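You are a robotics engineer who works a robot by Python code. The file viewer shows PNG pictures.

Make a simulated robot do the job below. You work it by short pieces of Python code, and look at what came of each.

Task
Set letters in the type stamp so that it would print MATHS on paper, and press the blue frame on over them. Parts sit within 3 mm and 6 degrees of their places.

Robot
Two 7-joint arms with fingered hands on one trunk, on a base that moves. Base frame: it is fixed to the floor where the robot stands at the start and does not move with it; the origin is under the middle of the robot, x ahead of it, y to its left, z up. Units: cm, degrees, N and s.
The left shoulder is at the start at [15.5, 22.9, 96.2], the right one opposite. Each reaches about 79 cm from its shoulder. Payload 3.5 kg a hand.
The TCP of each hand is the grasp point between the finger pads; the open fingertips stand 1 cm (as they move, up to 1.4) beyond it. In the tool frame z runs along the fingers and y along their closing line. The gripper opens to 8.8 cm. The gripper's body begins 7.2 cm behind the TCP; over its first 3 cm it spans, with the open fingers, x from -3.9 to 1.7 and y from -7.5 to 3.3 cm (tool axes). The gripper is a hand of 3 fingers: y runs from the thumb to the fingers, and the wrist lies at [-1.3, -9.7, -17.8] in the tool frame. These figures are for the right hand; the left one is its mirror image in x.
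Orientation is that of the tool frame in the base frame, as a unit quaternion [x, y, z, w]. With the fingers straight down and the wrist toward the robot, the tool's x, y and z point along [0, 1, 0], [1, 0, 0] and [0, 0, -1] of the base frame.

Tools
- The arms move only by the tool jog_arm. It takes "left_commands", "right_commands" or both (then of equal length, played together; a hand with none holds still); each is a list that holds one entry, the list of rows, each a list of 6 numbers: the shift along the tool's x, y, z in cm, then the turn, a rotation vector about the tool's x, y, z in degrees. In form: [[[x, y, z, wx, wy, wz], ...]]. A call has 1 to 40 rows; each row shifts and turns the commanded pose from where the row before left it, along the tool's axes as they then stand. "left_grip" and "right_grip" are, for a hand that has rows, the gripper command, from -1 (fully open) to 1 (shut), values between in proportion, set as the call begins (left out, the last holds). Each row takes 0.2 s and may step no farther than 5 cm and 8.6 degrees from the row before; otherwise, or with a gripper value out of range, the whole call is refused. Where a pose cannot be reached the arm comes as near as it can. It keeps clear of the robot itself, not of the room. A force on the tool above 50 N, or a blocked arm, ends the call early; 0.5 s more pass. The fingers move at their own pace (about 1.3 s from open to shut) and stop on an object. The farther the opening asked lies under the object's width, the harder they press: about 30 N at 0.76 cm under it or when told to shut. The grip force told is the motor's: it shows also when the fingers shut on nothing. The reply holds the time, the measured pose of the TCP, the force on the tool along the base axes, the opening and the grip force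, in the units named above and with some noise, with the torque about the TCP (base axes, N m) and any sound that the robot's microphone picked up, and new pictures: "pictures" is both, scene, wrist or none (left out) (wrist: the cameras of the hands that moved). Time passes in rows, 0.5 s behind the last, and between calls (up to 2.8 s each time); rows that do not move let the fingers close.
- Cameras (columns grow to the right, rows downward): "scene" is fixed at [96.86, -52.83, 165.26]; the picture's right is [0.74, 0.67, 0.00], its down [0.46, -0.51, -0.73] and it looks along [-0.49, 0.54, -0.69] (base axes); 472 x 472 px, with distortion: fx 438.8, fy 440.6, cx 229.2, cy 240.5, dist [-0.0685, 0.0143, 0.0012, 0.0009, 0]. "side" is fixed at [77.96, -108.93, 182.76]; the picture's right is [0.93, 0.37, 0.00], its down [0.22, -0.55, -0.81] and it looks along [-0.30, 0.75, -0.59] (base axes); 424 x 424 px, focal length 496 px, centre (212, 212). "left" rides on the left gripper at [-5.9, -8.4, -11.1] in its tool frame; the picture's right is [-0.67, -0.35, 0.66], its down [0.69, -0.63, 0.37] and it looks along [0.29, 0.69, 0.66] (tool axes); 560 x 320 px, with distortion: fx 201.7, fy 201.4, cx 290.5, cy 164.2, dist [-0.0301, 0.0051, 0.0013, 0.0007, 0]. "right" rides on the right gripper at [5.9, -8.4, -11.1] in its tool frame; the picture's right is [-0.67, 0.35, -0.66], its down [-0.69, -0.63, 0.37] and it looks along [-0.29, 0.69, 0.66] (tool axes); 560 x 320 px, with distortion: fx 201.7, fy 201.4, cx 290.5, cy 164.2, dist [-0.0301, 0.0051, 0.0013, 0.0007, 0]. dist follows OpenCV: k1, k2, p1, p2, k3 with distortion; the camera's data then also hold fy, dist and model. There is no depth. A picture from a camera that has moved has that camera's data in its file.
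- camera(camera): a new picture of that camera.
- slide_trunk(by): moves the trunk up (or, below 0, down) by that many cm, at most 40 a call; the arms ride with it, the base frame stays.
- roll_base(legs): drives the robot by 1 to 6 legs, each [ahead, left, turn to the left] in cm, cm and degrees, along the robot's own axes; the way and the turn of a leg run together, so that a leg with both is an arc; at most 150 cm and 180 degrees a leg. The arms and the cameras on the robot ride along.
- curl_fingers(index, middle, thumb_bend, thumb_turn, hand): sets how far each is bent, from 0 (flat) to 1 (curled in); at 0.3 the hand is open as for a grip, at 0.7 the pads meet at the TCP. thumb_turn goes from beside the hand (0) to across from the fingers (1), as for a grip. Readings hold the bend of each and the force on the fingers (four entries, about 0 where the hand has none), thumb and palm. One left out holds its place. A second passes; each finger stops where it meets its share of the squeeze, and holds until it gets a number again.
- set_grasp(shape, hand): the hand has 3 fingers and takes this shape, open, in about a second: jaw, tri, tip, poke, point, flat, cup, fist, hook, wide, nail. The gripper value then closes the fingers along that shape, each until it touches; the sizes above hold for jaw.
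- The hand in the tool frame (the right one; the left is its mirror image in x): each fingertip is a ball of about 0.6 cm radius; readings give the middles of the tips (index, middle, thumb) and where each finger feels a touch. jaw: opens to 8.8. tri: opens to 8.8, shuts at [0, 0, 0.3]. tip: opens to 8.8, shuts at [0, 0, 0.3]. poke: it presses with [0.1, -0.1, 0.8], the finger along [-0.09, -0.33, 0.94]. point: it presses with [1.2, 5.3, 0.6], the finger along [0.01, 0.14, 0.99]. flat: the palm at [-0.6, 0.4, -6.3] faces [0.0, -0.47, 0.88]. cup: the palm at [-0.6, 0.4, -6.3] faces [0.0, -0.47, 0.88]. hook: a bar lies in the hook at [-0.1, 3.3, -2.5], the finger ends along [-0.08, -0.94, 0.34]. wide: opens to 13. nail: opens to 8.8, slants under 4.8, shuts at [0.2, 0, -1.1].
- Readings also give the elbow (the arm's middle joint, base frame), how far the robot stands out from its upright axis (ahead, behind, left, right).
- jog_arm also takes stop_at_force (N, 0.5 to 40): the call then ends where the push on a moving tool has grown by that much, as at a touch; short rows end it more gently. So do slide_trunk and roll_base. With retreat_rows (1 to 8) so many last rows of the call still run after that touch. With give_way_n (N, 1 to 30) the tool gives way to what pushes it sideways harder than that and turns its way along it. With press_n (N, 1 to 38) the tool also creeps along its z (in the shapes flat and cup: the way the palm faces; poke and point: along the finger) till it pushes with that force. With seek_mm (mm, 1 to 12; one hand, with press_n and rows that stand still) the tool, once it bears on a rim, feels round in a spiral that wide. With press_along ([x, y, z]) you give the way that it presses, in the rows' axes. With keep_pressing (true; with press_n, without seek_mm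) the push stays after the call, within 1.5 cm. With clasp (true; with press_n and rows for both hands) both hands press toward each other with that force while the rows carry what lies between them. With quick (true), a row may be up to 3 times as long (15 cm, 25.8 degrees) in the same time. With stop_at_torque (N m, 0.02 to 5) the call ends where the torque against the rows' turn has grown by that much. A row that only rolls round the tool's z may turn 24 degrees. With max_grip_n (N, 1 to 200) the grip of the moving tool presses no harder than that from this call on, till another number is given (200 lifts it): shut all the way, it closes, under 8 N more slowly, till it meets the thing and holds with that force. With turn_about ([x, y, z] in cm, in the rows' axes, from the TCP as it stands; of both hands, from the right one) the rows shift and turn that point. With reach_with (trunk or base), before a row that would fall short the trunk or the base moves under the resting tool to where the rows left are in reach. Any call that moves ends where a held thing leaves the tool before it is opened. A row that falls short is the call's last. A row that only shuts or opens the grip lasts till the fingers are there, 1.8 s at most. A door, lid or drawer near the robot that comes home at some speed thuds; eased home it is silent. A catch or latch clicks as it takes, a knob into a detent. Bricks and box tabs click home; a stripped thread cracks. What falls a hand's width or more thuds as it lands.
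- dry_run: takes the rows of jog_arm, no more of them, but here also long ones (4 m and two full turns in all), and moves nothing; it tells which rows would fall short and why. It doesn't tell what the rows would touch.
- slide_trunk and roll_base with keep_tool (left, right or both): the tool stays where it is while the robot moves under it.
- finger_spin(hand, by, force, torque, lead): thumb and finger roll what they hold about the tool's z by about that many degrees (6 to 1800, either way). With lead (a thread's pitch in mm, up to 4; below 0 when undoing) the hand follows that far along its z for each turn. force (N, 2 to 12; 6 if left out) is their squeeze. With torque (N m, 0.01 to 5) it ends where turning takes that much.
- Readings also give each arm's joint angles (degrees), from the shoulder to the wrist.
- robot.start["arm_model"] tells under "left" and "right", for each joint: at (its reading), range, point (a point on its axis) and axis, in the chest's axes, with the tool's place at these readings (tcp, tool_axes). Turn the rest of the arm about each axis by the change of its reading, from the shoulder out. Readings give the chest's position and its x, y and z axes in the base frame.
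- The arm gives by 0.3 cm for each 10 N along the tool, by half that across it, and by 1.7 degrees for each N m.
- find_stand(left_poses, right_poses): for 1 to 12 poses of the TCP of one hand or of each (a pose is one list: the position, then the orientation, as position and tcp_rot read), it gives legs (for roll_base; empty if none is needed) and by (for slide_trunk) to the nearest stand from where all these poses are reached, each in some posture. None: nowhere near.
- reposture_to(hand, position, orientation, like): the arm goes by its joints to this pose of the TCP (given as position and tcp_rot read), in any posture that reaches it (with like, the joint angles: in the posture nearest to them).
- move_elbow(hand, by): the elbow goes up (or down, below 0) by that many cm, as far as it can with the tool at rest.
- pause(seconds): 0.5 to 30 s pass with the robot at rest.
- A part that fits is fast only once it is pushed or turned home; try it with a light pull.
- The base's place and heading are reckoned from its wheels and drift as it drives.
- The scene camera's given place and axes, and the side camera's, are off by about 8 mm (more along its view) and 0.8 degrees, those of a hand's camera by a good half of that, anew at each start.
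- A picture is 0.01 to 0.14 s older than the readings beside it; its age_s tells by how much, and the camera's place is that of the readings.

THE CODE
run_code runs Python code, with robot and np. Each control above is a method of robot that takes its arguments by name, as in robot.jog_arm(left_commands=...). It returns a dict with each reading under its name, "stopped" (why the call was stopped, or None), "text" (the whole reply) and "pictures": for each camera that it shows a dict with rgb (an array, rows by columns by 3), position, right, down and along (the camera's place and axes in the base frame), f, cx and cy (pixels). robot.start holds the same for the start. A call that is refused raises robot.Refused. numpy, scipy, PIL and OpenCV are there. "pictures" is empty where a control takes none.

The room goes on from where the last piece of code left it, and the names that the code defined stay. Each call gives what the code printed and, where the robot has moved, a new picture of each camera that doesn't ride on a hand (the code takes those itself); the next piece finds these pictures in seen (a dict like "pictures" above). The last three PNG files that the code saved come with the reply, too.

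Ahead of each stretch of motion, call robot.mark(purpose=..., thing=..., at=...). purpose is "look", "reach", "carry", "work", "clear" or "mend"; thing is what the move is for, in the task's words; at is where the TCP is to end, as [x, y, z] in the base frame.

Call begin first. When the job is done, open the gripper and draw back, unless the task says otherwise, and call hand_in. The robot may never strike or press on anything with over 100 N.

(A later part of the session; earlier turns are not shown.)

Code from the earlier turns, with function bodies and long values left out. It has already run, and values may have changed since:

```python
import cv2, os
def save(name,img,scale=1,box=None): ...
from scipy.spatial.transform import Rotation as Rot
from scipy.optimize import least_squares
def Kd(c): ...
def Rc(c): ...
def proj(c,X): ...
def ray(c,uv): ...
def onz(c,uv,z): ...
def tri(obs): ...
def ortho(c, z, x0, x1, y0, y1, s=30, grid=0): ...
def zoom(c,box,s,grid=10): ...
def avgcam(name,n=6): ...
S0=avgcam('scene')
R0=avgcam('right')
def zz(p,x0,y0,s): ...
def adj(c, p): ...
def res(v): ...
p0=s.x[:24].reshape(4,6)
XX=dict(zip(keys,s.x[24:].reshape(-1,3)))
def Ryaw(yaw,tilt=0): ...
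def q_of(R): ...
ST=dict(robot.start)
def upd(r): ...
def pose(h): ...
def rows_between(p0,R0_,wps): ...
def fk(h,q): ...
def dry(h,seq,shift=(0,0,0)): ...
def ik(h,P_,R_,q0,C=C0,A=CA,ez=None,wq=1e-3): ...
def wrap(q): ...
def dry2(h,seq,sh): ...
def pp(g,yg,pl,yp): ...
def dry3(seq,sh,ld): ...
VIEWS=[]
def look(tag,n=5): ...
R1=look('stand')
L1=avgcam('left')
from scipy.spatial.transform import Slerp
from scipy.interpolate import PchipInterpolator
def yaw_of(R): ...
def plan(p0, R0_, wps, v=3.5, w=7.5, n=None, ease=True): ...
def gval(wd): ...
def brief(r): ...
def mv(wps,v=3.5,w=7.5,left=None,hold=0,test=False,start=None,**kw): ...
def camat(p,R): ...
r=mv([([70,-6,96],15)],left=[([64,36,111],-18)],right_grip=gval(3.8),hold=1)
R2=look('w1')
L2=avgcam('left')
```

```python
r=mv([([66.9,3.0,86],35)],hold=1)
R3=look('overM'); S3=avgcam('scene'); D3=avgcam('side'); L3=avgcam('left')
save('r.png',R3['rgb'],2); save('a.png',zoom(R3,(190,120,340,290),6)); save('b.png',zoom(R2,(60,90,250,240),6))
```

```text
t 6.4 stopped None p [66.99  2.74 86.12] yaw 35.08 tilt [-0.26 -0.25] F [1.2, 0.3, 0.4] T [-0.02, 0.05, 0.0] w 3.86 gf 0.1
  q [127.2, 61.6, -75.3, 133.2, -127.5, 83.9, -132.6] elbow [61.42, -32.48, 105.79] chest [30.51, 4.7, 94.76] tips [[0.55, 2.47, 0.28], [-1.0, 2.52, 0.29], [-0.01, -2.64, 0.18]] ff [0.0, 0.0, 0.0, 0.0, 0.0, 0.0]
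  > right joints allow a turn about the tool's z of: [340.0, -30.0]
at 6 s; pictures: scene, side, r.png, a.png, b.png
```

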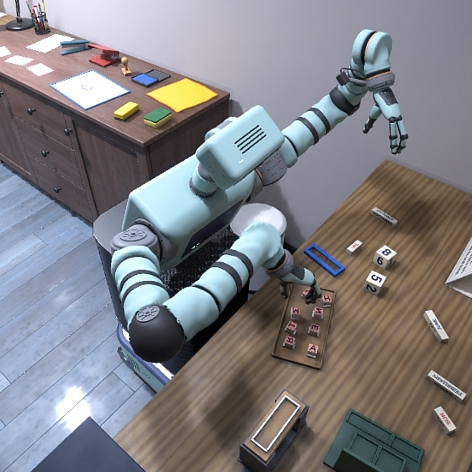

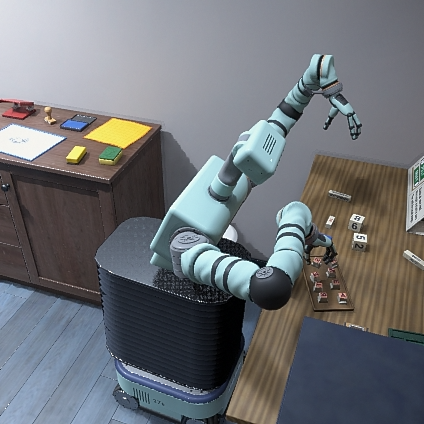

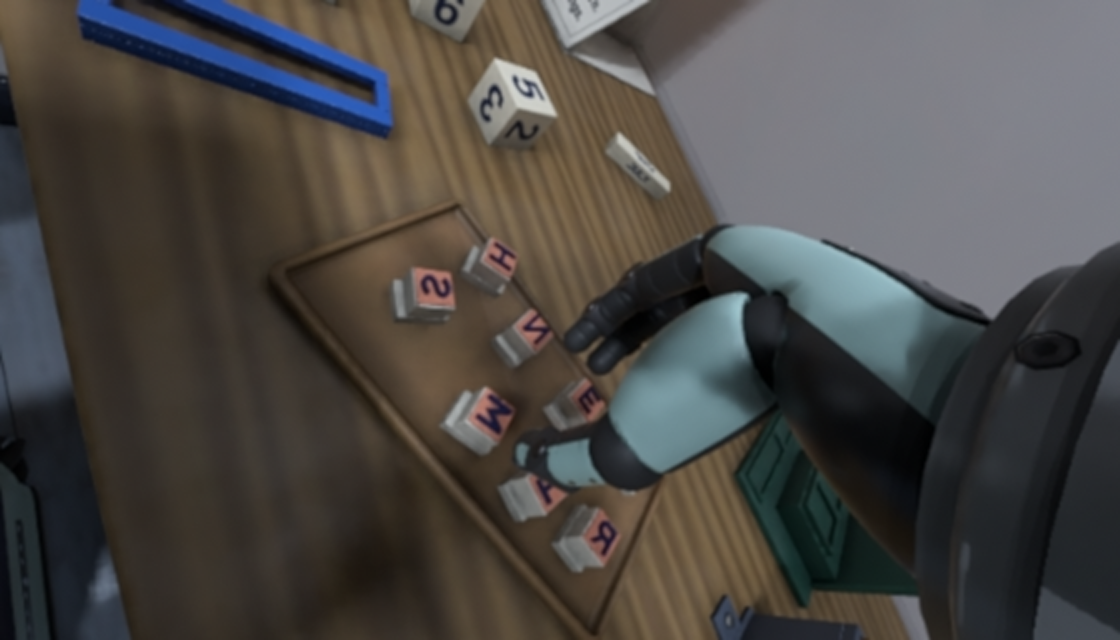

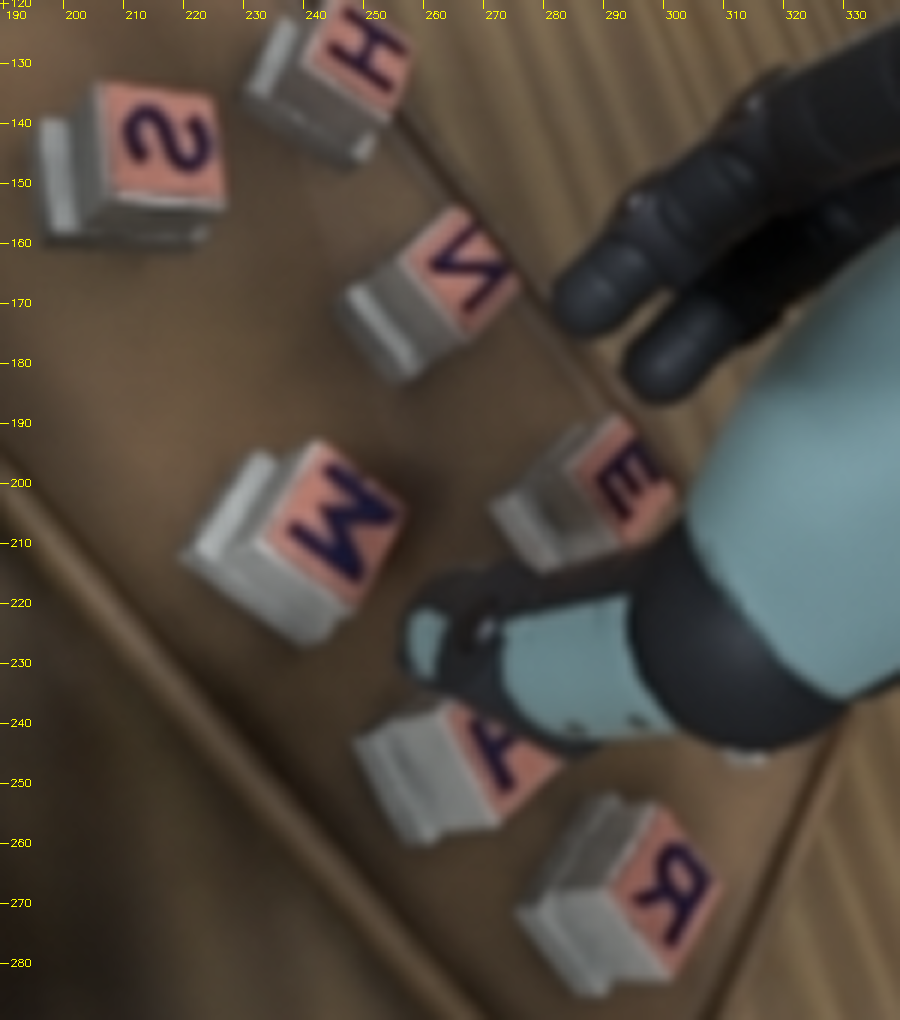

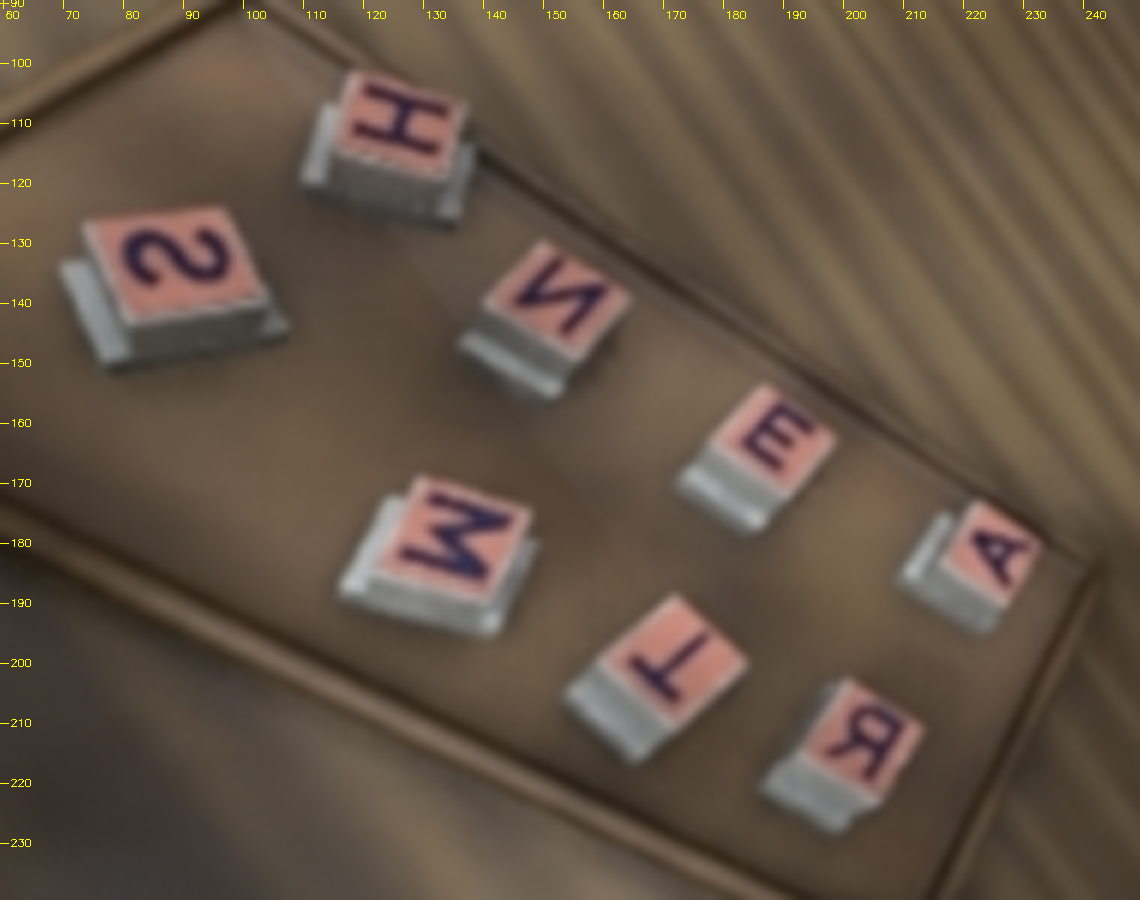

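```python
cs=[robot.camera(camera='right')['pictures']['right'] for i in range(6)]
print(np.array([c['position'] for c in cs]),np.array([c['along'] for c in cs]))
for c in (R1,R2,R3):
    p,R=c['tcp']; print((R.T@(c['position']-p)).round(2),(Rc(c)@R).round(4).tolist())
p,R=np.array(robot.start['right_position']),Rot.from_quat(robot.start['right_tcp_rot']).as_matrix()
print((R.T@(R0['position']-p)).round(2),(Rc(R0)@R).round(4).tolist())
def overlay_tips(c,box,s):
    im=zoom(c,box,s); p,R=c['tcp']
    for t in c['tips']:
        X=p+R@t; uv=proj(c,X)[0]; rad=.6*c['f']/np.linalg.norm(X-c['position'])
        cv2.circle(im,(int((uv[0]-box[0]+.5)*s),int((uv[1]-box[1]+.5)*s)),int(rad*s),(255,255,0),1)
    return im
def bright(im,g=.6): return (255*(im/255.)**g).astype(np.uint8)
save('a.png',bright(overlay_tips(R3,(245,140,335,250),9)))
save('b.png',bright(np.hstack([overlay_tips(R0,(280,125,340,180),9),overlay_tips(R1,(225,230,285,285),9)])))
```

```text
[[56.69  3.01 97.33]
 [56.69  3.01 97.33]
 [56.69  3.01 97.33]
 [56.69  3.01 97.33]
 [56.69  3.01 97.33]
 [56.69  3.01 97.33]] [[ 0.7285  0.1597 -0.6661]
 [ 0.7285  0.1597 -0.6661]
 [ 0.7285  0.1597 -0.6661]
 [ 0.7285  0.1597 -0.6661]
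 [ 0.7285  0.1597 -0.6661]
 [ 0.7285  0.1597 -0.6661]]
[  5.92  -8.48 -11.04] [[-0.6705, 0.3468, -0.6559], [-0.6848, -0.6293, 0.3674], [-0.2853, 0.6955, 0.6595]]
[  5.93  -8.53 -11.04] [[-0.6704, 0.3515, -0.6534], [-0.6864, -0.6283, 0.3663], [-0.2818, 0.6941, 0.6625]]
[  6.13  -8.34 -11.16] [[-0.6701, 0.3487, -0.6553], [-0.6845, -0.6319, 0.3636], [-0.2873, 0.6921, 0.6621]]
[  5.95  -8.58 -11.06] [[-0.6704, 0.3472, -0.6558], [-0.6856, -0.628, 0.3683], [-0.284, 0.6964, 0.659]]
Traceback (most recent call last):
  File "code15", line 16, in <module>
    save('b.png',bright(np.hstack([overlay_tips(R0,(280,125,340,180),9),overlay_tips(R1,(225,230,285,285),9)])))
                                   ~~~~~~~~~~~~^^^^^^^^^^^^^^^^^^^^^^^^
  File "code15", line 9, in overlay_tips
    im=zoom(c,box,s); p,R=c['tcp']
                          ~^^^^^^^
KeyError: 'tcp'
at 6 s; pictures: a.png
```

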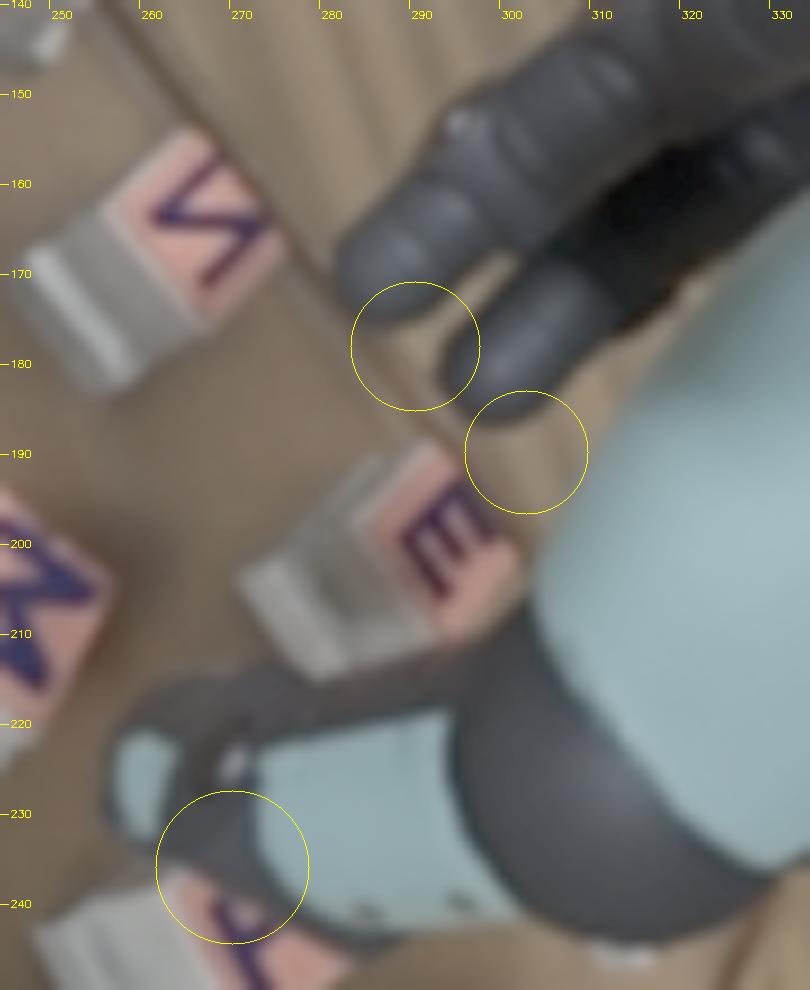

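```python
MR=np.array([[-0.6698,0.3496,-0.655],[-0.6858,-0.6295,0.3652],[-0.2848,0.6939,0.6614]]); u_,_,v_=np.linalg.svd(MR); MR=u_@v_
MP=np.array([5.93,-8.44,-11.08])
def tcp_of(c):
    R=Rc(c).T@MR; return c['position']-R@MP,R
for c in (R0,R1,R2,R3):
    p,R=tcp_of(c); print(p.round(2),round(yaw_of(R),2),np.degrees(R[:2,2]).round(2))
def look(tag):
    c=dict(robot.camera(camera='right')['pictures']['right']); c['tag']=tag; c['tips']=np.array(ST['right_fingertips']); c['tcp']=tcp_of(c); c['read']=pose('right'); VIEWS.append(c); return c
for c in VIEWS: c['read']=c['tcp']; c['tcp']=tcp_of(c)
cor3={k:[zz(p,190,120,6) for p in v] for k,v in dict(M=[(319,440),(405,512),(350,602),(262,537)],S=[(100,82),(212,90),(226,203),(110,193)],N=[(457,205),(523,277),(467,338),(402,265)],R=[(657,803),(722,885),(672,980),(608,893)]).items()}
cor2={k:[zz(p,60,90,6) for p in v] for k,v in dict(S=[(83,222),(225,206),(270,297),(132,316)],H=[(352,68),(468,100),(443,178),(328,142)],N=[(544,240),(632,297),(570,361),(483,303)],E=[(765,382),(837,438),(783,500),(710,443)],A=[(980,500),(1043,547),(1003,600),(940,556)],M=[(420,475),(533,511),(493,597),(378,562)],T=[(676,593),(749,662),(672,730),(598,661)],R=[(846,678),(925,727),(879,803),(803,752)]).items()}
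cen1={k:zz(p,0,0,2) for k,p in dict(M=(44,368),T=(128,387),R=(198,396),N=(63,297),E=(152,322),A=(236,341)).items()}
LET='MATHSNER'; up0=dict(M=-55,A=113,T=185,H=125,S=172,N=22,E=15,R=22)
def lpts(pz,loc):
    # pz: x,y,ztop,up-angle ; loc (u,v,w): v along up, u to the right seen from above
    a=np.radians(pz[3]); V=np.array([np.cos(a),np.sin(a),0]); U=np.array([np.sin(a),-np.cos(a),0])
    loc=np.atleast_2d(loc); return np.array(pz[:3])+loc[:,:1]*U+loc[:,1:2]*V+loc[:,2:3]*np.array([0,0,1.])
def resb(v,tipw=0,ret=False):
    m=v[:6]; z,a,b=v[6:9]; L=v[9:].reshape(8,3); r=[m/np.array([.4,.4,.4,.4,.4,.4])]
    sq=np.array([[-a,b,0],[a,b,0],[a,-b,0],[-a,-b,0]])
    for c,cor in((R2,cor2),(R3,cor3)):
        ca=adj(c,m)
        for k,uv in cor.items():
            l=L[LET.index(k)]; q=proj(ca,lpts([l[0],l[1],z,l[2]],sq)); uv=np.array(uv)
            q=q-0; best=min([np.roll(q,i,0) for i in range(4)],key=lambda w:np.abs((w-w.mean(0))-(uv-uv.mean(0))).sum())
            r.append(((best-uv)/.4).ravel())
    ca=adj(R1,m)
    for k,uv in cen1.items():
        l=L[LET.index(k)]; r.append((proj(ca,[l[0],l[1],z])[0]-uv)/.5)
    p,R=R3['tcp']; te=proj(adj(R3,m),p+R3['tips']@R.T)-np.array([zz(q,245,140,9) for q in[(390,272),(497,370),(165,745)]])
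    if ret: return te
    r.append((te*np.array([[1],[1],[.4]])).ravel()*tipw)
    return np.concatenate(r)
v0=np.r_[np.zeros(6),81.2,1,1,np.array([[XX[k][0],XX[k][1],up0[k]] for k in LET]).ravel()]
for tw in (0,1):
    s=least_squares(resb,v0,args=(tw,)); print(s.cost,len(s.fun),s.x[:9].round(2)); print(s.x[9:].reshape(8,3).round(2)); print('tips err',resb(s.x,ret=True).round(1).tolist())
    print('sd',np.sqrt(np.diag(np.linalg.inv(s.jac.T@s.jac)))[:12].round(2))
vb=s.x
```

```text
[ 51.14 -21.97 112.54] 0.01 [-0.03 -0.03]
[ 71.89 -17.58 112.48] -0.23 [-0.15  0.02]
[69.72 -5.86 96.15] 14.92 [0.42 0.17]
[66.95  2.91 86.2 ] 34.92 [-0.29 -0.35]
52.73702610862356 120 [ 3.000e-02 -3.200e-01  3.600e-01 -2.800e-01 -8.400e-01 -4.100e-01
  8.058e+01  9.400e-01  9.400e-01]
[[ 6.7030e+01  4.1000e+00 -5.1460e+01]
 [ 7.5880e+01 -1.5400e+00  1.0965e+02]
 [ 6.8770e+01  6.0000e-02  1.9058e+02]
 [ 7.0520e+01  1.2240e+01  1.3972e+02]
 [ 6.6100e+01  1.0590e+01  1.7117e+02]
 [ 7.1050e+01  7.7100e+00  2.7230e+01]
 [ 7.3090e+01  3.1300e+00  1.9700e+01]
 [ 7.0850e+01 -3.4100e+00  2.2250e+01]]
tips err [[4.8, 9.4], [5.5, 10.7], [8.2, 16.6]]
sd [0.26 0.23 0.3  0.33 0.13 0.2  0.42 0.01 0.01 0.22 0.2  0.69]
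66.99088732472923 120 [ 3.100e-01  2.100e-01  3.000e-02 -1.030e+00 -3.800e-01 -1.000e-02
  8.121e+01  9.200e-01  9.200e-01]
[[ 66.69   3.2  -52.32]
 [ 75.31  -2.49 108.81]
 [ 68.33  -0.8  189.71]
 [ 70.22  11.12 138.82]
 [ 65.86   9.56 170.3 ]
 [ 70.68   6.67  26.39]
 [ 72.62   2.14  18.84]
 [ 70.34  -4.22  21.37]]
tips err [[-0.1, 0.0], [0.5, 1.1], [3.4, 4.0]]
sd [0.06 0.09 0.2  0.28 0.09 0.17 0.23 0.01 0.01 0.18 0.06 0.65]
at 6 s; pictures: none, as the robot has not moved
```

```python
np.set_printoptions(suppress=True,linewidth=170)
mR=vb[:6].copy(); LP={k:np.array([l[0],l[1],vb[6],l[2]]) for k,l in zip(LET,vb[9:].reshape(8,3))}
def rect(c,f,ur,vr,s=60):
    us=ur[0]+(np.arange(int((ur[1]-ur[0])*s))+.5)/s; vs=vr[1]-(np.arange(int((vr[1]-vr[0])*s))+.5)/s
    U,V=np.meshgrid(us,vs); uv=proj(c,f(U.ravel(),V.ravel())).reshape(U.shape+(2,)).astype(np.float32)
    im=cv2.remap(c['rgb'],uv[...,0],uv[...,1],cv2.INTER_CUBIC)
    for u in np.arange(np.ceil(ur[0]*2)/2,ur[1],.5):
        q=int((u-ur[0])*s); cv2.line(im,(q,0),(q,10 if u%1==0 else 5),(255,255,0),1)
    for v in np.arange(np.ceil(vr[0]*2)/2,vr[1],.5):
        q=int((vr[1]-v)*s); cv2.line(im,(0,q),(10 if v%1==0 else 5,q),(255,255,0),1)
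    return im
def face(c,k,w=0,s=100): return rect(c,lambda U,V:lpts(LP[k],np.c_[U,V,0*U+w]),(-1.5,1.5),(-1.5,1.5),s)
ca=adj(R2,mR); cb=adj(R3,mR)
save('a.png',np.vstack([np.hstack([face(ca,k) for k in 'MATH']),np.hstack([face(ca,k) for k in 'SNER']),np.hstack([face(cb,k) for k in 'MSHR'])]))
def sidev(c,k):
    sg=np.sign((c['position']-LP[k][:3])@(lpts(LP[k],[1,0,0])[0]-LP[k][:3]))
    return bright(rect(c,lambda U,V:lpts(LP[k],np.c_[0*U+sg*.95,U,V]),(-2,2),(-2.5,.5),100),.7)
save('b.png',np.vstack([np.hstack([sidev(cb,k) for k in 'MHS']),np.hstack([sidev(ca,k) for k in 'MHS'])]))
```

```text
at 6 s; pictures: a.png, b.png
```

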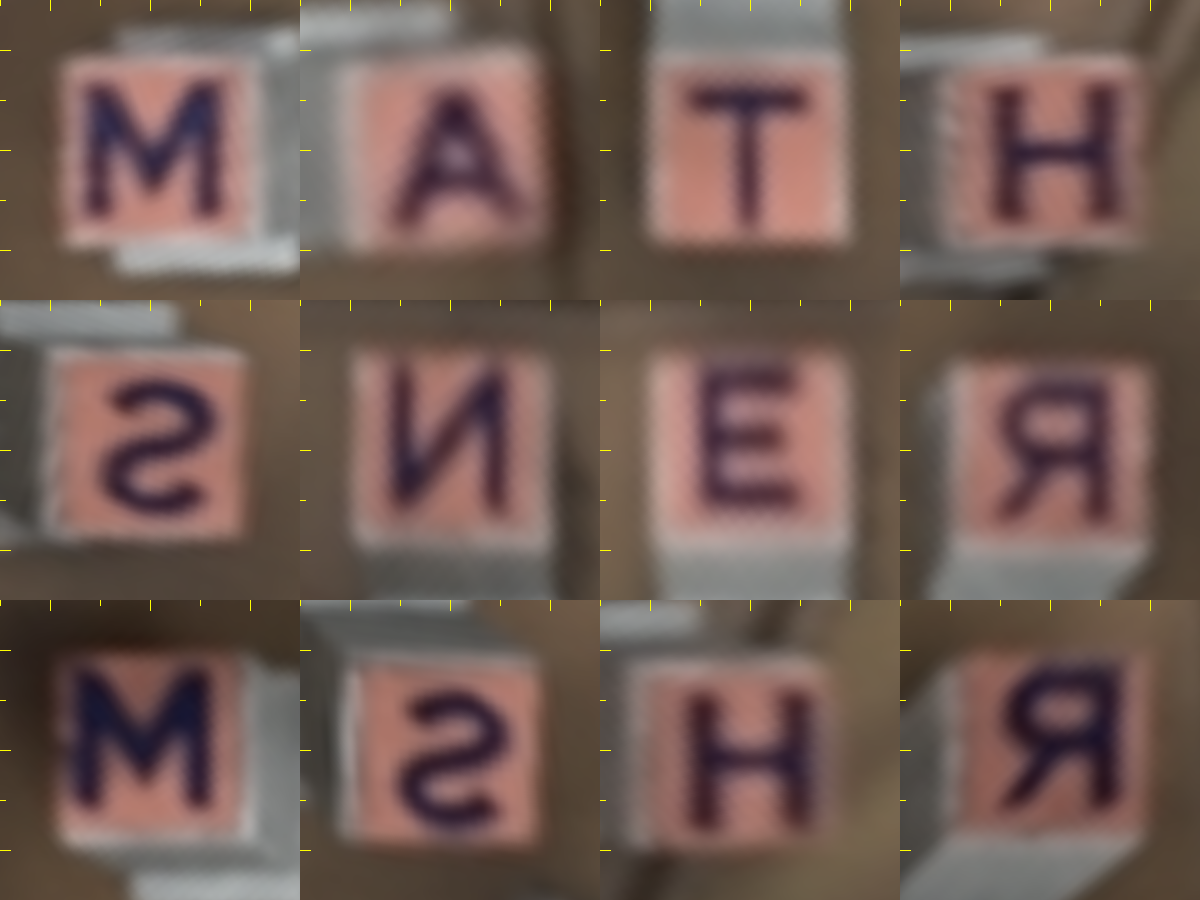

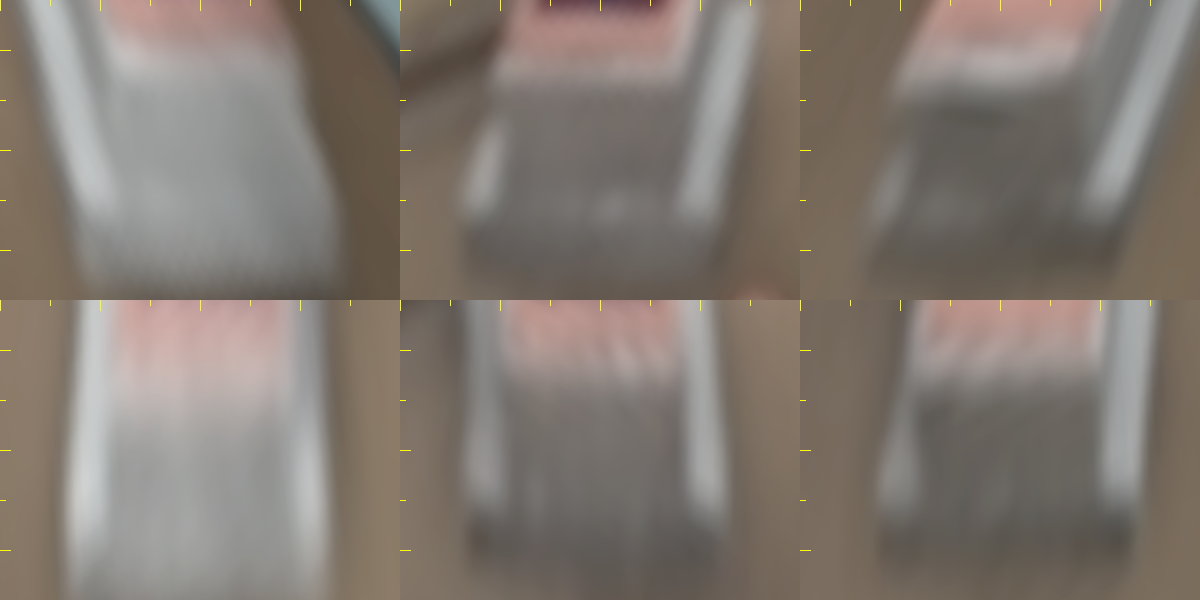

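```python
from scipy.special import ndtr
import time
GL=dict(M=[[(-.55,-.58),(-.55,.58),(0,-.28),(.55,.58),(.55,-.58)]],
A=[[(-.55,-.6),(0,.6),(.55,-.6)],[(-.38,-.28),(.38,-.28)]],
T=[[(-.5,.58),(.5,.58)],[(0,.58),(0,-.62)]],
H=[[(-.48,-.6),(-.48,.6)],[(.48,-.6),(.48,.6)],[(-.48,.02),(.48,.02)]],
S=[[(-.36,.5),(0,.61),(.33,.53),(.45,.3),(.3,.09),(0,0),(-.3,-.09),(-.45,-.3),(-.33,-.53),(0,-.61),(.36,-.5)]],
N=[[(-.47,.6),(-.47,-.6),(.47,.6),(.47,-.6)]],
E=[[(.38,.58),(-.35,.58),(-.35,-.58),(.38,-.58)],[(-.35,0),(.33,0)]],
R=[[(.43,-.6),(.43,.58),(-.1,.58),(-.36,.47),(-.42,.27),(-.3,.06),(-.05,-.02),(.43,-.02)],[(-.05,-.02),(-.45,-.6)]])
GD={}
g_=np.linspace(-1.2,1.2,121); GU,GV=np.meshgrid(g_,g_)
for k,ls in GL.items():
    d=np.full(GU.shape,9.)
    for l in ls:
        for a,b in zip(l[:-1],l[1:]):
            a=np.array(a);b=np.array(b); t=np.clip(((GU-a[0])*(b-a)[0]+(GV-a[1])*(b-a)[1])/((b-a)@(b-a)),0,1)
            d=np.minimum(d,np.hypot(GU-a[0]-t*(b-a)[0],GV-a[1]-t*(b-a)[1]))
    GD[k]=d
from scipy.ndimage import map_coordinates, gaussian_filter
class Patch:
    def __init__(s,c,pts,pad=3,ss=2,excl=None,sig=1.):
        uv=proj(c,pts); H,W=c['rgb'].shape[:2]
        s.x0,s.y0=np.maximum(np.floor(uv.min(0)-pad-2).astype(int),0); s.x1,s.y1=np.minimum(np.ceil(uv.max(0)+pad+3).astype(int),[W,H])
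        s.img=c['rgb'][s.y0:s.y1,s.x0:s.x1].astype(float); s.ss=ss; s.sig=sig; s.c=c
        xs=s.x0-.5+(np.arange((s.x1-s.x0)*ss)+.5)/ss; ys=s.y0-.5+(np.arange((s.y1-s.y0)*ss)+.5)/ss
        X,Y=np.meshgrid(xs,ys); K,d=Kd(c)
        n=cv2.undistortPointsIter(np.stack([X,Y],-1).reshape(-1,1,2),K,d,None,None,(3,30,1e-9)).reshape(X.shape+(2,))
        s.f=c['f']; s.X=(n[...,0]*s.f).astype(np.float32); s.Y=(n[...,1]*s.f).astype(np.float32)
        m=np.zeros(s.img.shape[:2],np.uint8); cv2.fillConvexPoly(m,cv2.convexHull(np.round(uv-[s.x0,s.y0]).astype(np.int32)),1)
        m=cv2.dilate(m,cv2.getStructuringElement(cv2.MORPH_ELLIPSE,(2*pad+1,2*pad+1)))>0
        if excl is not None: m&=~excl[s.y0:s.y1,s.x0:s.x1]
        s.m=m; yy,xx=np.mgrid[:m.shape[0],:m.shape[1]]; s.xx=xx/m.shape[1]*2-1; s.yy=yy/m.shape[0]*2-1; s.w=np.ones(m.sum())
    def pin(s,c,P_):
        Y=(np.array(P_)-c['position'])@c['R'].T; return Y[:,:2]/np.maximum(Y[:,2:],.5)*s.f
    def poly(s,c,P_):
        q=s.pin(c,P_); n=len(q); ar=np.sum(q[:,0]*np.roll(q[:,1],-1)-q[:,1]*np.roll(q[:,0],-1)); cov=1; E=[]
        for i in range(n):
            a=q[i]; e=q[(i+1)%n]-a; e=e/(np.hypot(*e)+1e-9)*np.sign(ar)
            E.append(np.clip(((s.Y-np.float32(a[1]))*np.float32(e[0])-(s.X-np.float32(a[0]))*np.float32(e[1]))*s.ss+.5,0,1))
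        if n==4: return np.maximum(E[0]+E[2]-1,0)*np.maximum(E[1]+E[3]-1,0)
        return np.prod(E,0)
    def plane(s,c,O,U,V):
        Hm=np.linalg.inv(c['R']@np.stack([U,V,O-c['position']],1)); x=s.X/s.f; y=s.Y/s.f
        w=Hm[2,0]*x+Hm[2,1]*y+Hm[2,2]; return (Hm[0,0]*x+Hm[0,1]*y+Hm[0,2])/w,(Hm[1,0]*x+Hm[1,1]*y+Hm[1,2])/w
    def solve(s,layers,sig=None,show=False,grad=()):
        B={}; rem=np.ones(s.X.shape,np.float32)
        for L in layers[::-1]:
            al=0
            for k,cov in L: B[k]=B.get(k,0)+cov*rem; al=al+cov
            rem=rem*(1-np.clip(al,0,1))
        B['bg']=rem; sg=(sig or s.sig)*s.ss; cols=[]
        for k,b in B.items():
            b=cv2.GaussianBlur(np.asarray(b,np.float32),(0,0),sg,borderType=cv2.BORDER_REPLICATE); b=b.reshape(b.shape[0]//s.ss,s.ss,-1,s.ss).mean((1,3)); cols.append(b)
            if k=='bg' or k in grad: cols+=[b*s.xx,b*s.yy]
            if k=='bg': cols+=[b*s.xx*s.yy,b*s.xx**2,b*s.yy**2]
        Af=np.stack(cols,-1).astype(float); A=Af[s.m]*s.w[:,None]; y=(s.img[s.m]-100)*s.w[:,None]
        co=np.linalg.solve(A.T@A+.02*np.eye(A.shape[1]),A.T@y)
        if show: return np.clip(Af@co+100,0,255)
        return (A@co-y)
    def reweight(s,layers,k=8,**kw):
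        s.w=np.ones(s.m.sum()); e=np.abs(s.solve(layers,**kw)).mean(1); s.w=1/np.sqrt(1+(e/k)**2); return np.sqrt((e**2).mean())
    def pic(s,layers,z=6,**kw):
        a=s.solve(layers,show=True,**kw); im=np.hstack([s.img,a*(.4+.6*s.m[...,None])]).astype(np.uint8)
        return cv2.resize(im,None,fx=z,fy=z,interpolation=cv2.INTER_CUBIC)
def withR(c): d=dict(c); d['R']=Rc(c); return d
def boxL(pt,c,O,A,lo,hi,name,skip=()):
    L=[]; cl=A.T@(c['position']-O)
    for ax in range(3):
        for sd,val in((0,lo[ax]),(1,hi[ax])):
            if (cl[ax]-val)*(2*sd-1)<=0 or (ax,sd) in skip: continue
            i,j=[q for q in range(3) if q!=ax]; Pq=np.zeros((4,3)); Pq[:,ax]=val; Pq[:,i]=[lo[i],hi[i],hi[i],lo[i]]; Pq[:,j]=[lo[j],lo[j],hi[j],hi[j]]
            L.append((name(ax,sd),pt.poly(c,O+Pq@A.T)))
    return L
def Aup(ang):
    a=np.radians(ang); return np.array([[np.sin(a),-np.cos(a),0],[np.cos(a),np.sin(a),0],[0,0,1.]]).T
SH=np.array([.95,.95,2.0,1.25,.5,.88,.13,1.0])  # a,b,h,bf,hf,pink,stroke,gscale
def letterL(pt,c,k,O,A,sh=None,tag='',foot=True):
    a,b,h,bf,hf,pk,sw,gs=SH if sh is None else sh; O=np.array(O)
    Ls=[boxL(pt,c,O,A,(-a,-bf,-h),(a,bf,-h+hf),lambda ax,sd:tag+('ft' if ax==2 else 'f%d%d'%(ax,sd)))] if foot else []
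    Ls.append(boxL(pt,c,O,A,(-a,-b,-h+hf),(a,b,0),lambda ax,sd:tag+('ft' if ax==2 else 'b%d%d'%(ax,sd))))
    pa=pk+a-b
    Ls.append([(tag+'pink',pt.poly(c,O+np.array([[-pa,-pk,0],[pa,-pk,0],[pa,pk,0],[-pa,pk,0]])@A.T))])
    u,v=pt.plane(c,O,A[:,0],A[:,1]); d=cv2.remap(GD[k].astype(np.float32),((u/gs+1.2)*50).astype(np.float32),((v/gs+1.2)*50).astype(np.float32),cv2.INTER_LINEAR,borderValue=1)*gs
    Ls.append([(tag+'gl',np.clip((sw-d)/.06+.5,0,1))]); return Ls
def lbox(O,A): return np.array(O)+np.array([[i*.95,j*q,z] for i in(-1,1) for j in(-1,1) for q,z in((.95,0),(1.25,-1.5),(1.25,-2))])@A.T
def gn(f,x0,st,it=8,prior=None):
    x=np.array(x0,float); st=np.array(st,float); r=f(x)
    for i in range(it):
        J=np.stack([(f(x+np.eye(len(x))[j]*st[j])-r) for j in range(len(x))],1)
        Hs=J.T@J; d=-np.linalg.solve(Hs+1e-4*np.diag(np.diag(Hs))+1e-9*np.eye(len(x)),J.T@r)
        best=None
        for a in(1,1.8,.5,.2):
            rn=f(x+a*d*st)
            if best is None or rn@rn<best[1]@best[1]: best=(a,rn)
            elif a==1.8 and best[1]@best[1]<r@r: break
        if best[1]@best[1]>=r@r: break
        x=x+best[0]*d*st; r=best[1]
        if np.abs(best[0]*d).max()<.1: break
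    return x,r,J/st
def mosaic(ims,W=1300):
    rows=[];cur=[];w=0
    for im in ims:
        if w+im.shape[1]>W and cur: rows.append(cur);cur=[];w=0
        cur.append(im); w+=im.shape[1]+4
    rows.append(cur); H=sum(max(i.shape[0] for i in r)+4 for r in rows); out=np.zeros((H,max(W,max(i.shape[1] for i in ims)),3),np.uint8); y=0
    for r in rows:
        x=0
        for im in r: out[y:y+im.shape[0],x:x+im.shape[1]]=im; x+=im.shape[1]+4
        y+=max(i.shape[0] for i in r)+4
    return out
t0=time.time()
sel=[(R2,k) for k in 'MATHSNER']+[(R3,k) for k in 'MSR']
PT=[];XS=[]
for c,k in sel:
    ca=withR(adj(c,mR)); pt=Patch(ca,lbox(LP[k][:3],Aup(LP[k][3])),pad=2)
    f=lambda x:pt.solve(letterL(pt,ca,k,[x[0],x[1],LP[k][2]],Aup(x[2]))).ravel()
    x,r,J=gn(f,LP[k][[0,1,3]],[.02,.02,.7]); PT.append((pt,ca,k)); XS.append(x); print(k,x.round(2),r.std().round(1))
print(time.time()-t0)
save('a.png',mosaic([pt.pic(letterL(pt,ca,k,[x[0],x[1],LP[k][2]],Aup(x[2])),5) for (pt,ca,k),x in zip(PT,XS)]))
```

```text
M [ 66.64   3.2  -51.55] 13.1
A [ 75.32  -2.52 114.52] 9.4
T [ 68.36  -0.82 189.7 ] 9.9
H [ 70.25  11.13 138.85] 11.6
S [ 65.84   9.6  169.99] 10.1
N [70.72  6.7  26.15] 8.0
E [72.7   2.18 20.8 ] 10.7
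R [70.31 -4.28 20.94] 7.7
M [ 66.85   3.12 -50.6 ] 16.2
S [ 65.94   9.52 169.95] 11.3
R [70.46 -4.27 21.29] 8.2
1.8008959293365479
at 6 s; pictures: a.png
```

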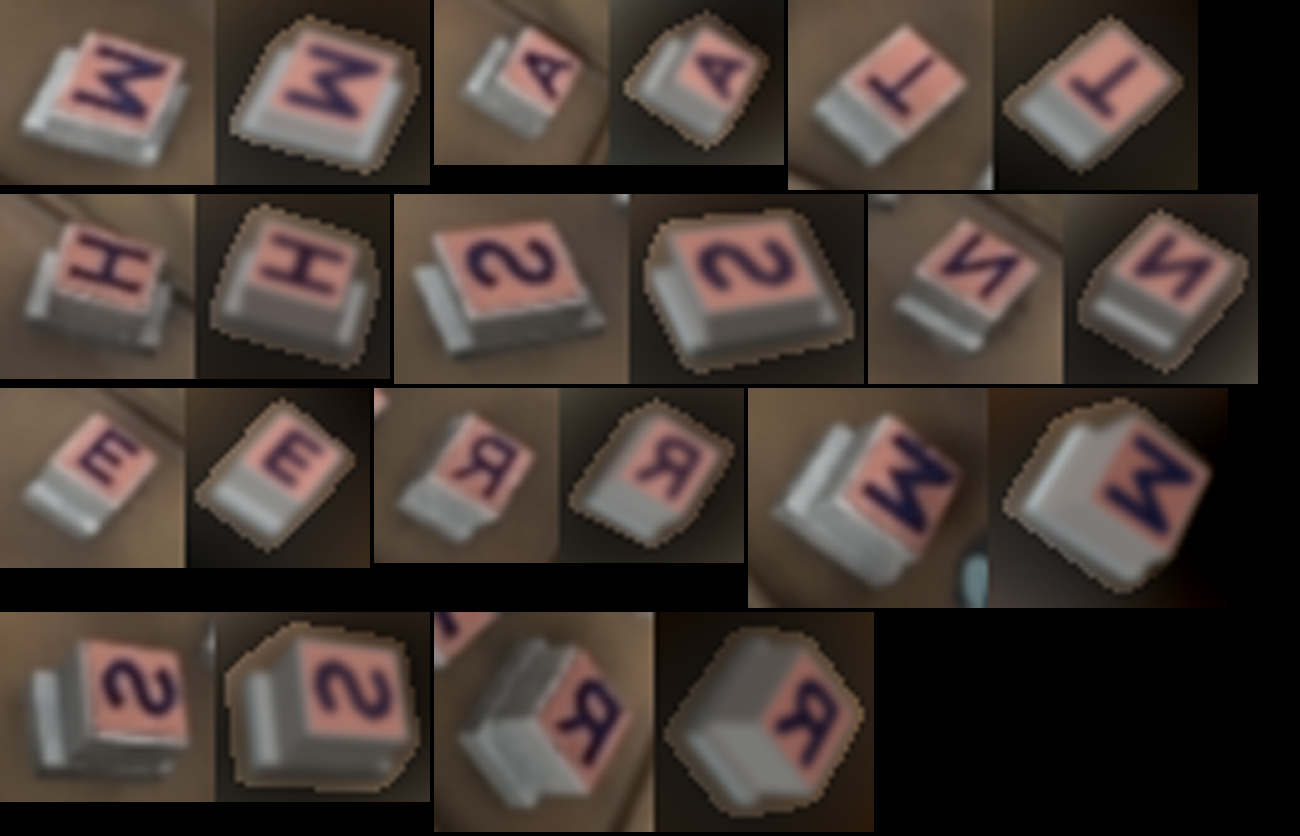

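```python
SH=np.array([.95,.95,2.0,1.25,.5,.88,.13,1.0,.08,.02])  # a,b,h,bf,hf,pink,stroke,gscale,glyph z,pink z
def letterL(pt,c,k,O,A,sh=None,tag='',foot=True):
    a,b,h,bf,hf,pk,sw,gs,gz,pz=SH if sh is None else sh; O=np.array(O,float)
    Ls=[boxL(pt,c,O,A,(-a,-bf,-h),(a,bf,-h+hf),lambda ax,sd:tag+('ft' if ax==2 else 'f%d%d'%(ax,sd)))] if foot else []
    Ls.append(boxL(pt,c,O,A,(-a,-b,-h+hf),(a,b,0),lambda ax,sd:tag+('bt' if ax==2 else 'b%d%d'%(ax,sd))))
    pa=pk+a-b
    Ls.append([(tag+'pink',pt.poly(c,O+np.array([[-pa,-pk,pz],[pa,-pk,pz],[pa,pk,pz],[-pa,pk,pz]])@A.T))])
    dd=9
    for zz_ in (pz,(pz+gz)/2,gz):
        u,v=pt.plane(c,O+A[:,2]*zz_,A[:,0],A[:,1])
        dd=np.minimum(dd,map_coordinates(GD[k],[(v/gs+1.2)*50,(u/gs+1.2)*50],order=1,cval=1)*gs)
    Ls.append([(tag+'gl',np.clip((sw-dd)/.06+.5,0,1))]); return Ls
SIG=1.0
def fitpatch(i):
    pt,ca,k=PT[i]; f=lambda x:pt.solve(letterL(pt,ca,k,[x[0],x[1],LP[k][2]],Aup(x[2])),grad=('pink',)).ravel()
    XS[i],r,J=gn(f,XS[i],[.02,.02,.7],it=5); return r.std()
t0=time.time()
for it in range(4):
    # shape step with poses eliminated
    st=np.array([.02,.02,.04,.02,.04,.02,.01,.02,.03,.03,.08]); Hs=np.zeros((11,11)); g=np.zeros(11)
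    for i,(pt,ca,k) in enumerate(PT):
        def f(v): return pt.solve(letterL(pt,ca,k,[v[11],v[12],LP[k][2]],Aup(v[13]),v[:10]),sig=v[10],grad=('pink',)).ravel()
        v=np.r_[SH,SIG,XS[i]]; s_=np.r_[st,.02,.02,.7]; r=f(v); J=np.stack([(f(v+np.eye(14)[j]*s_[j]/2)-f(v-np.eye(14)[j]*s_[j]/2)) for j in range(14)],1)
        Q,_=np.linalg.qr(J[:,11:]); Js=J[:,:11]-Q@(Q.T@J[:,:11]); Hs+=Js.T@Js; g+=Js.T@r
    d=-np.linalg.solve(Hs+1e-3*np.diag(np.diag(Hs)),g)*st; SH=SH+d[:10]; SIG+=d[10]
    for pt,_,_ in PT: pt.sig=SIG
    e=[fitpatch(i) for i in range(len(PT))]; print(SH.round(3),round(SIG,2),np.mean(e).round(2))
for (pt,ca,k),x in zip(PT,XS): print(k,x.round(2))
print(time.time()-t0)
save('a.png',mosaic([pt.pic(letterL(pt,ca,k,[x[0],x[1],LP[k][2]],Aup(x[2])),5,grad=('pink',)) for (pt,ca,k),x in zip(PT,XS)]))
```

```text
[0.965 0.932 1.886 1.231 0.465 0.878 0.074 0.99  0.278 0.046] 0.94 7.57
[0.983 0.941 1.908 1.239 0.527 0.869 0.088 0.976 0.327 0.134] 0.83 6.94
[0.983 0.943 1.919 1.24  0.59  0.853 0.089 0.974 0.374 0.192] 0.79 6.8
[0.985 0.944 1.942 1.241 0.611 0.846 0.089 0.974 0.371 0.192] 0.79 6.78
M [ 66.56   3.16 -51.39]
A [ 75.21  -2.53 113.04]
T [ 68.3   -0.83 189.61]
H [ 70.15  11.01 139.28]
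S [ 65.79   9.51 169.74]
N [70.66  6.62 25.45]
E [72.58  2.15 20.56]
R [70.23 -4.25 21.31]
M [ 66.65   3.15 -51.19]
S [ 65.82   9.45 169.44]
R [70.25 -4.16 21.81]
13.111153841018677
at 6 s; pictures: a.png
```

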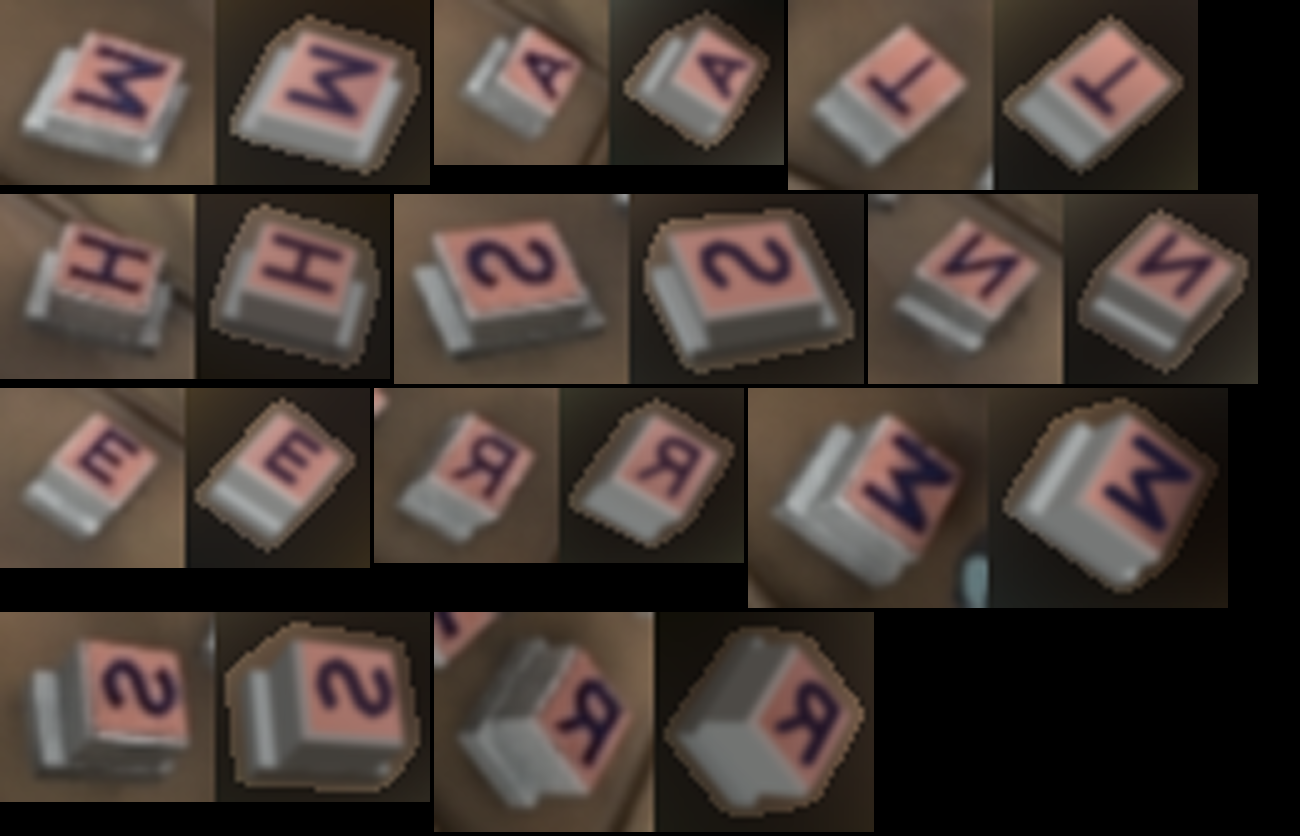

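```python
def fitletter(c,m,k,pz,excl=None,sig=None,pad=2,rob=False,ret=False):
    ca=withR(adj(c,m)); x=np.array(pz)[[0,1,3]]
    for rep in range(2):
        pt=Patch(ca,lbox([x[0],x[1],pz[2]],Aup(x[2])),pad=pad,excl=excl,sig=(sig or SIG)*(1.6 if rep==0 else 1))
        Lf=lambda x:letterL(pt,ca,k,[x[0],x[1],pz[2]],Aup(x[2]))
        if rob: pt.reweight(Lf(x),k=12,grad=('pink',))
        x,r,J=gn(lambda x:pt.solve(Lf(x),grad=('pink',)).ravel(),x,[.02,.02,.7],it=8)
    return np.array([x[0],x[1],pz[2],x[2]]),r.std(),pt.pic(Lf(x),4,grad=('pink',))
for (pt,ca,k),x in zip(PT,XS): LP[k][[0,1,3]]=x
# finger mask for the present opening
def polymask(polys):
    m=np.zeros((320,560),np.uint8)
    for p in polys: cv2.fillPoly(m,[np.array(p,np.int32)],1)
    return m>0
EX38=polymask([[(254,222),(262,213),(295,207),(302,200),(310,180),(290,188),(279,170),(284,158),(318,128),(360,110),(560,110),(560,320),(455,320),(455,290),(388,207),(330,240),(315,248),(283,247),(258,236)]])
OBS=[]; ims=[]
def addobs(c,cam,m,ks,excl=None,sig=None,sd=.25,show=True):
    for k in ks:
        pz,e,im=fitletter(c,m,k,LP[k],excl,sig); ca=adj(c,m)
        OBS.append(dict(c=c,cam=cam,k=k,uv=proj(ca,pz[:3])[0],pz=pz,sd=sd,e=e)); ims.append(im)
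        if show: print(cam,k,pz.round(2),round(e,1))
addobs(R1,'R',mR,'MATNER'); addobs(R2,'R',mR,'MATHSNER'); addobs(R3,'R',mR,'MSRHN',excl=EX38)
addobs(L1,'L',p0[2],'MATHSNER',show=False); addobs(L2,'L',p0[2],'MATHSNER',show=False); addobs(S0,'S',p0[0],'MATHSNER',sig=.6,show=False)
save('a.png',mosaic(ims))
```

```text
R M [ 66.62   3.22  81.21 -52.51] 10.1
R A [ 75.36  -2.53  81.21 113.96] 8.3
R T [ 68.34  -0.79  81.21 190.6 ] 5.9
R N [70.74  6.72 81.21 24.91] 5.4
R E [72.7   2.2  81.21 19.61] 5.5
R R [70.31 -4.24 81.21 21.19] 5.4
R M [ 66.56   3.16  81.21 -51.53] 11.5
R A [ 75.21  -2.53  81.21 112.98] 5.7
R T [ 68.3   -0.83  81.21 189.6 ] 4.4
R H [ 70.15  11.01  81.21 139.07] 9.3
R S [ 65.79   9.51  81.21 169.72] 6.5
R N [70.66  6.62 81.21 25.44] 5.5
R E [72.58  2.15 81.21 20.6 ] 5.6
R R [70.23 -4.25 81.21 21.27] 5.1
R M [ 66.65   3.15  81.21 -51.27] 8.9
R S [ 65.82   9.45  81.21 169.45] 6.3
R R [70.25 -4.16 81.21 21.81] 5.4
R H [ 70.07  10.92  81.21 140.27] 6.7
R N [70.59  6.63 81.21 25.16] 7.9
at 6 s; pictures: a.png
```

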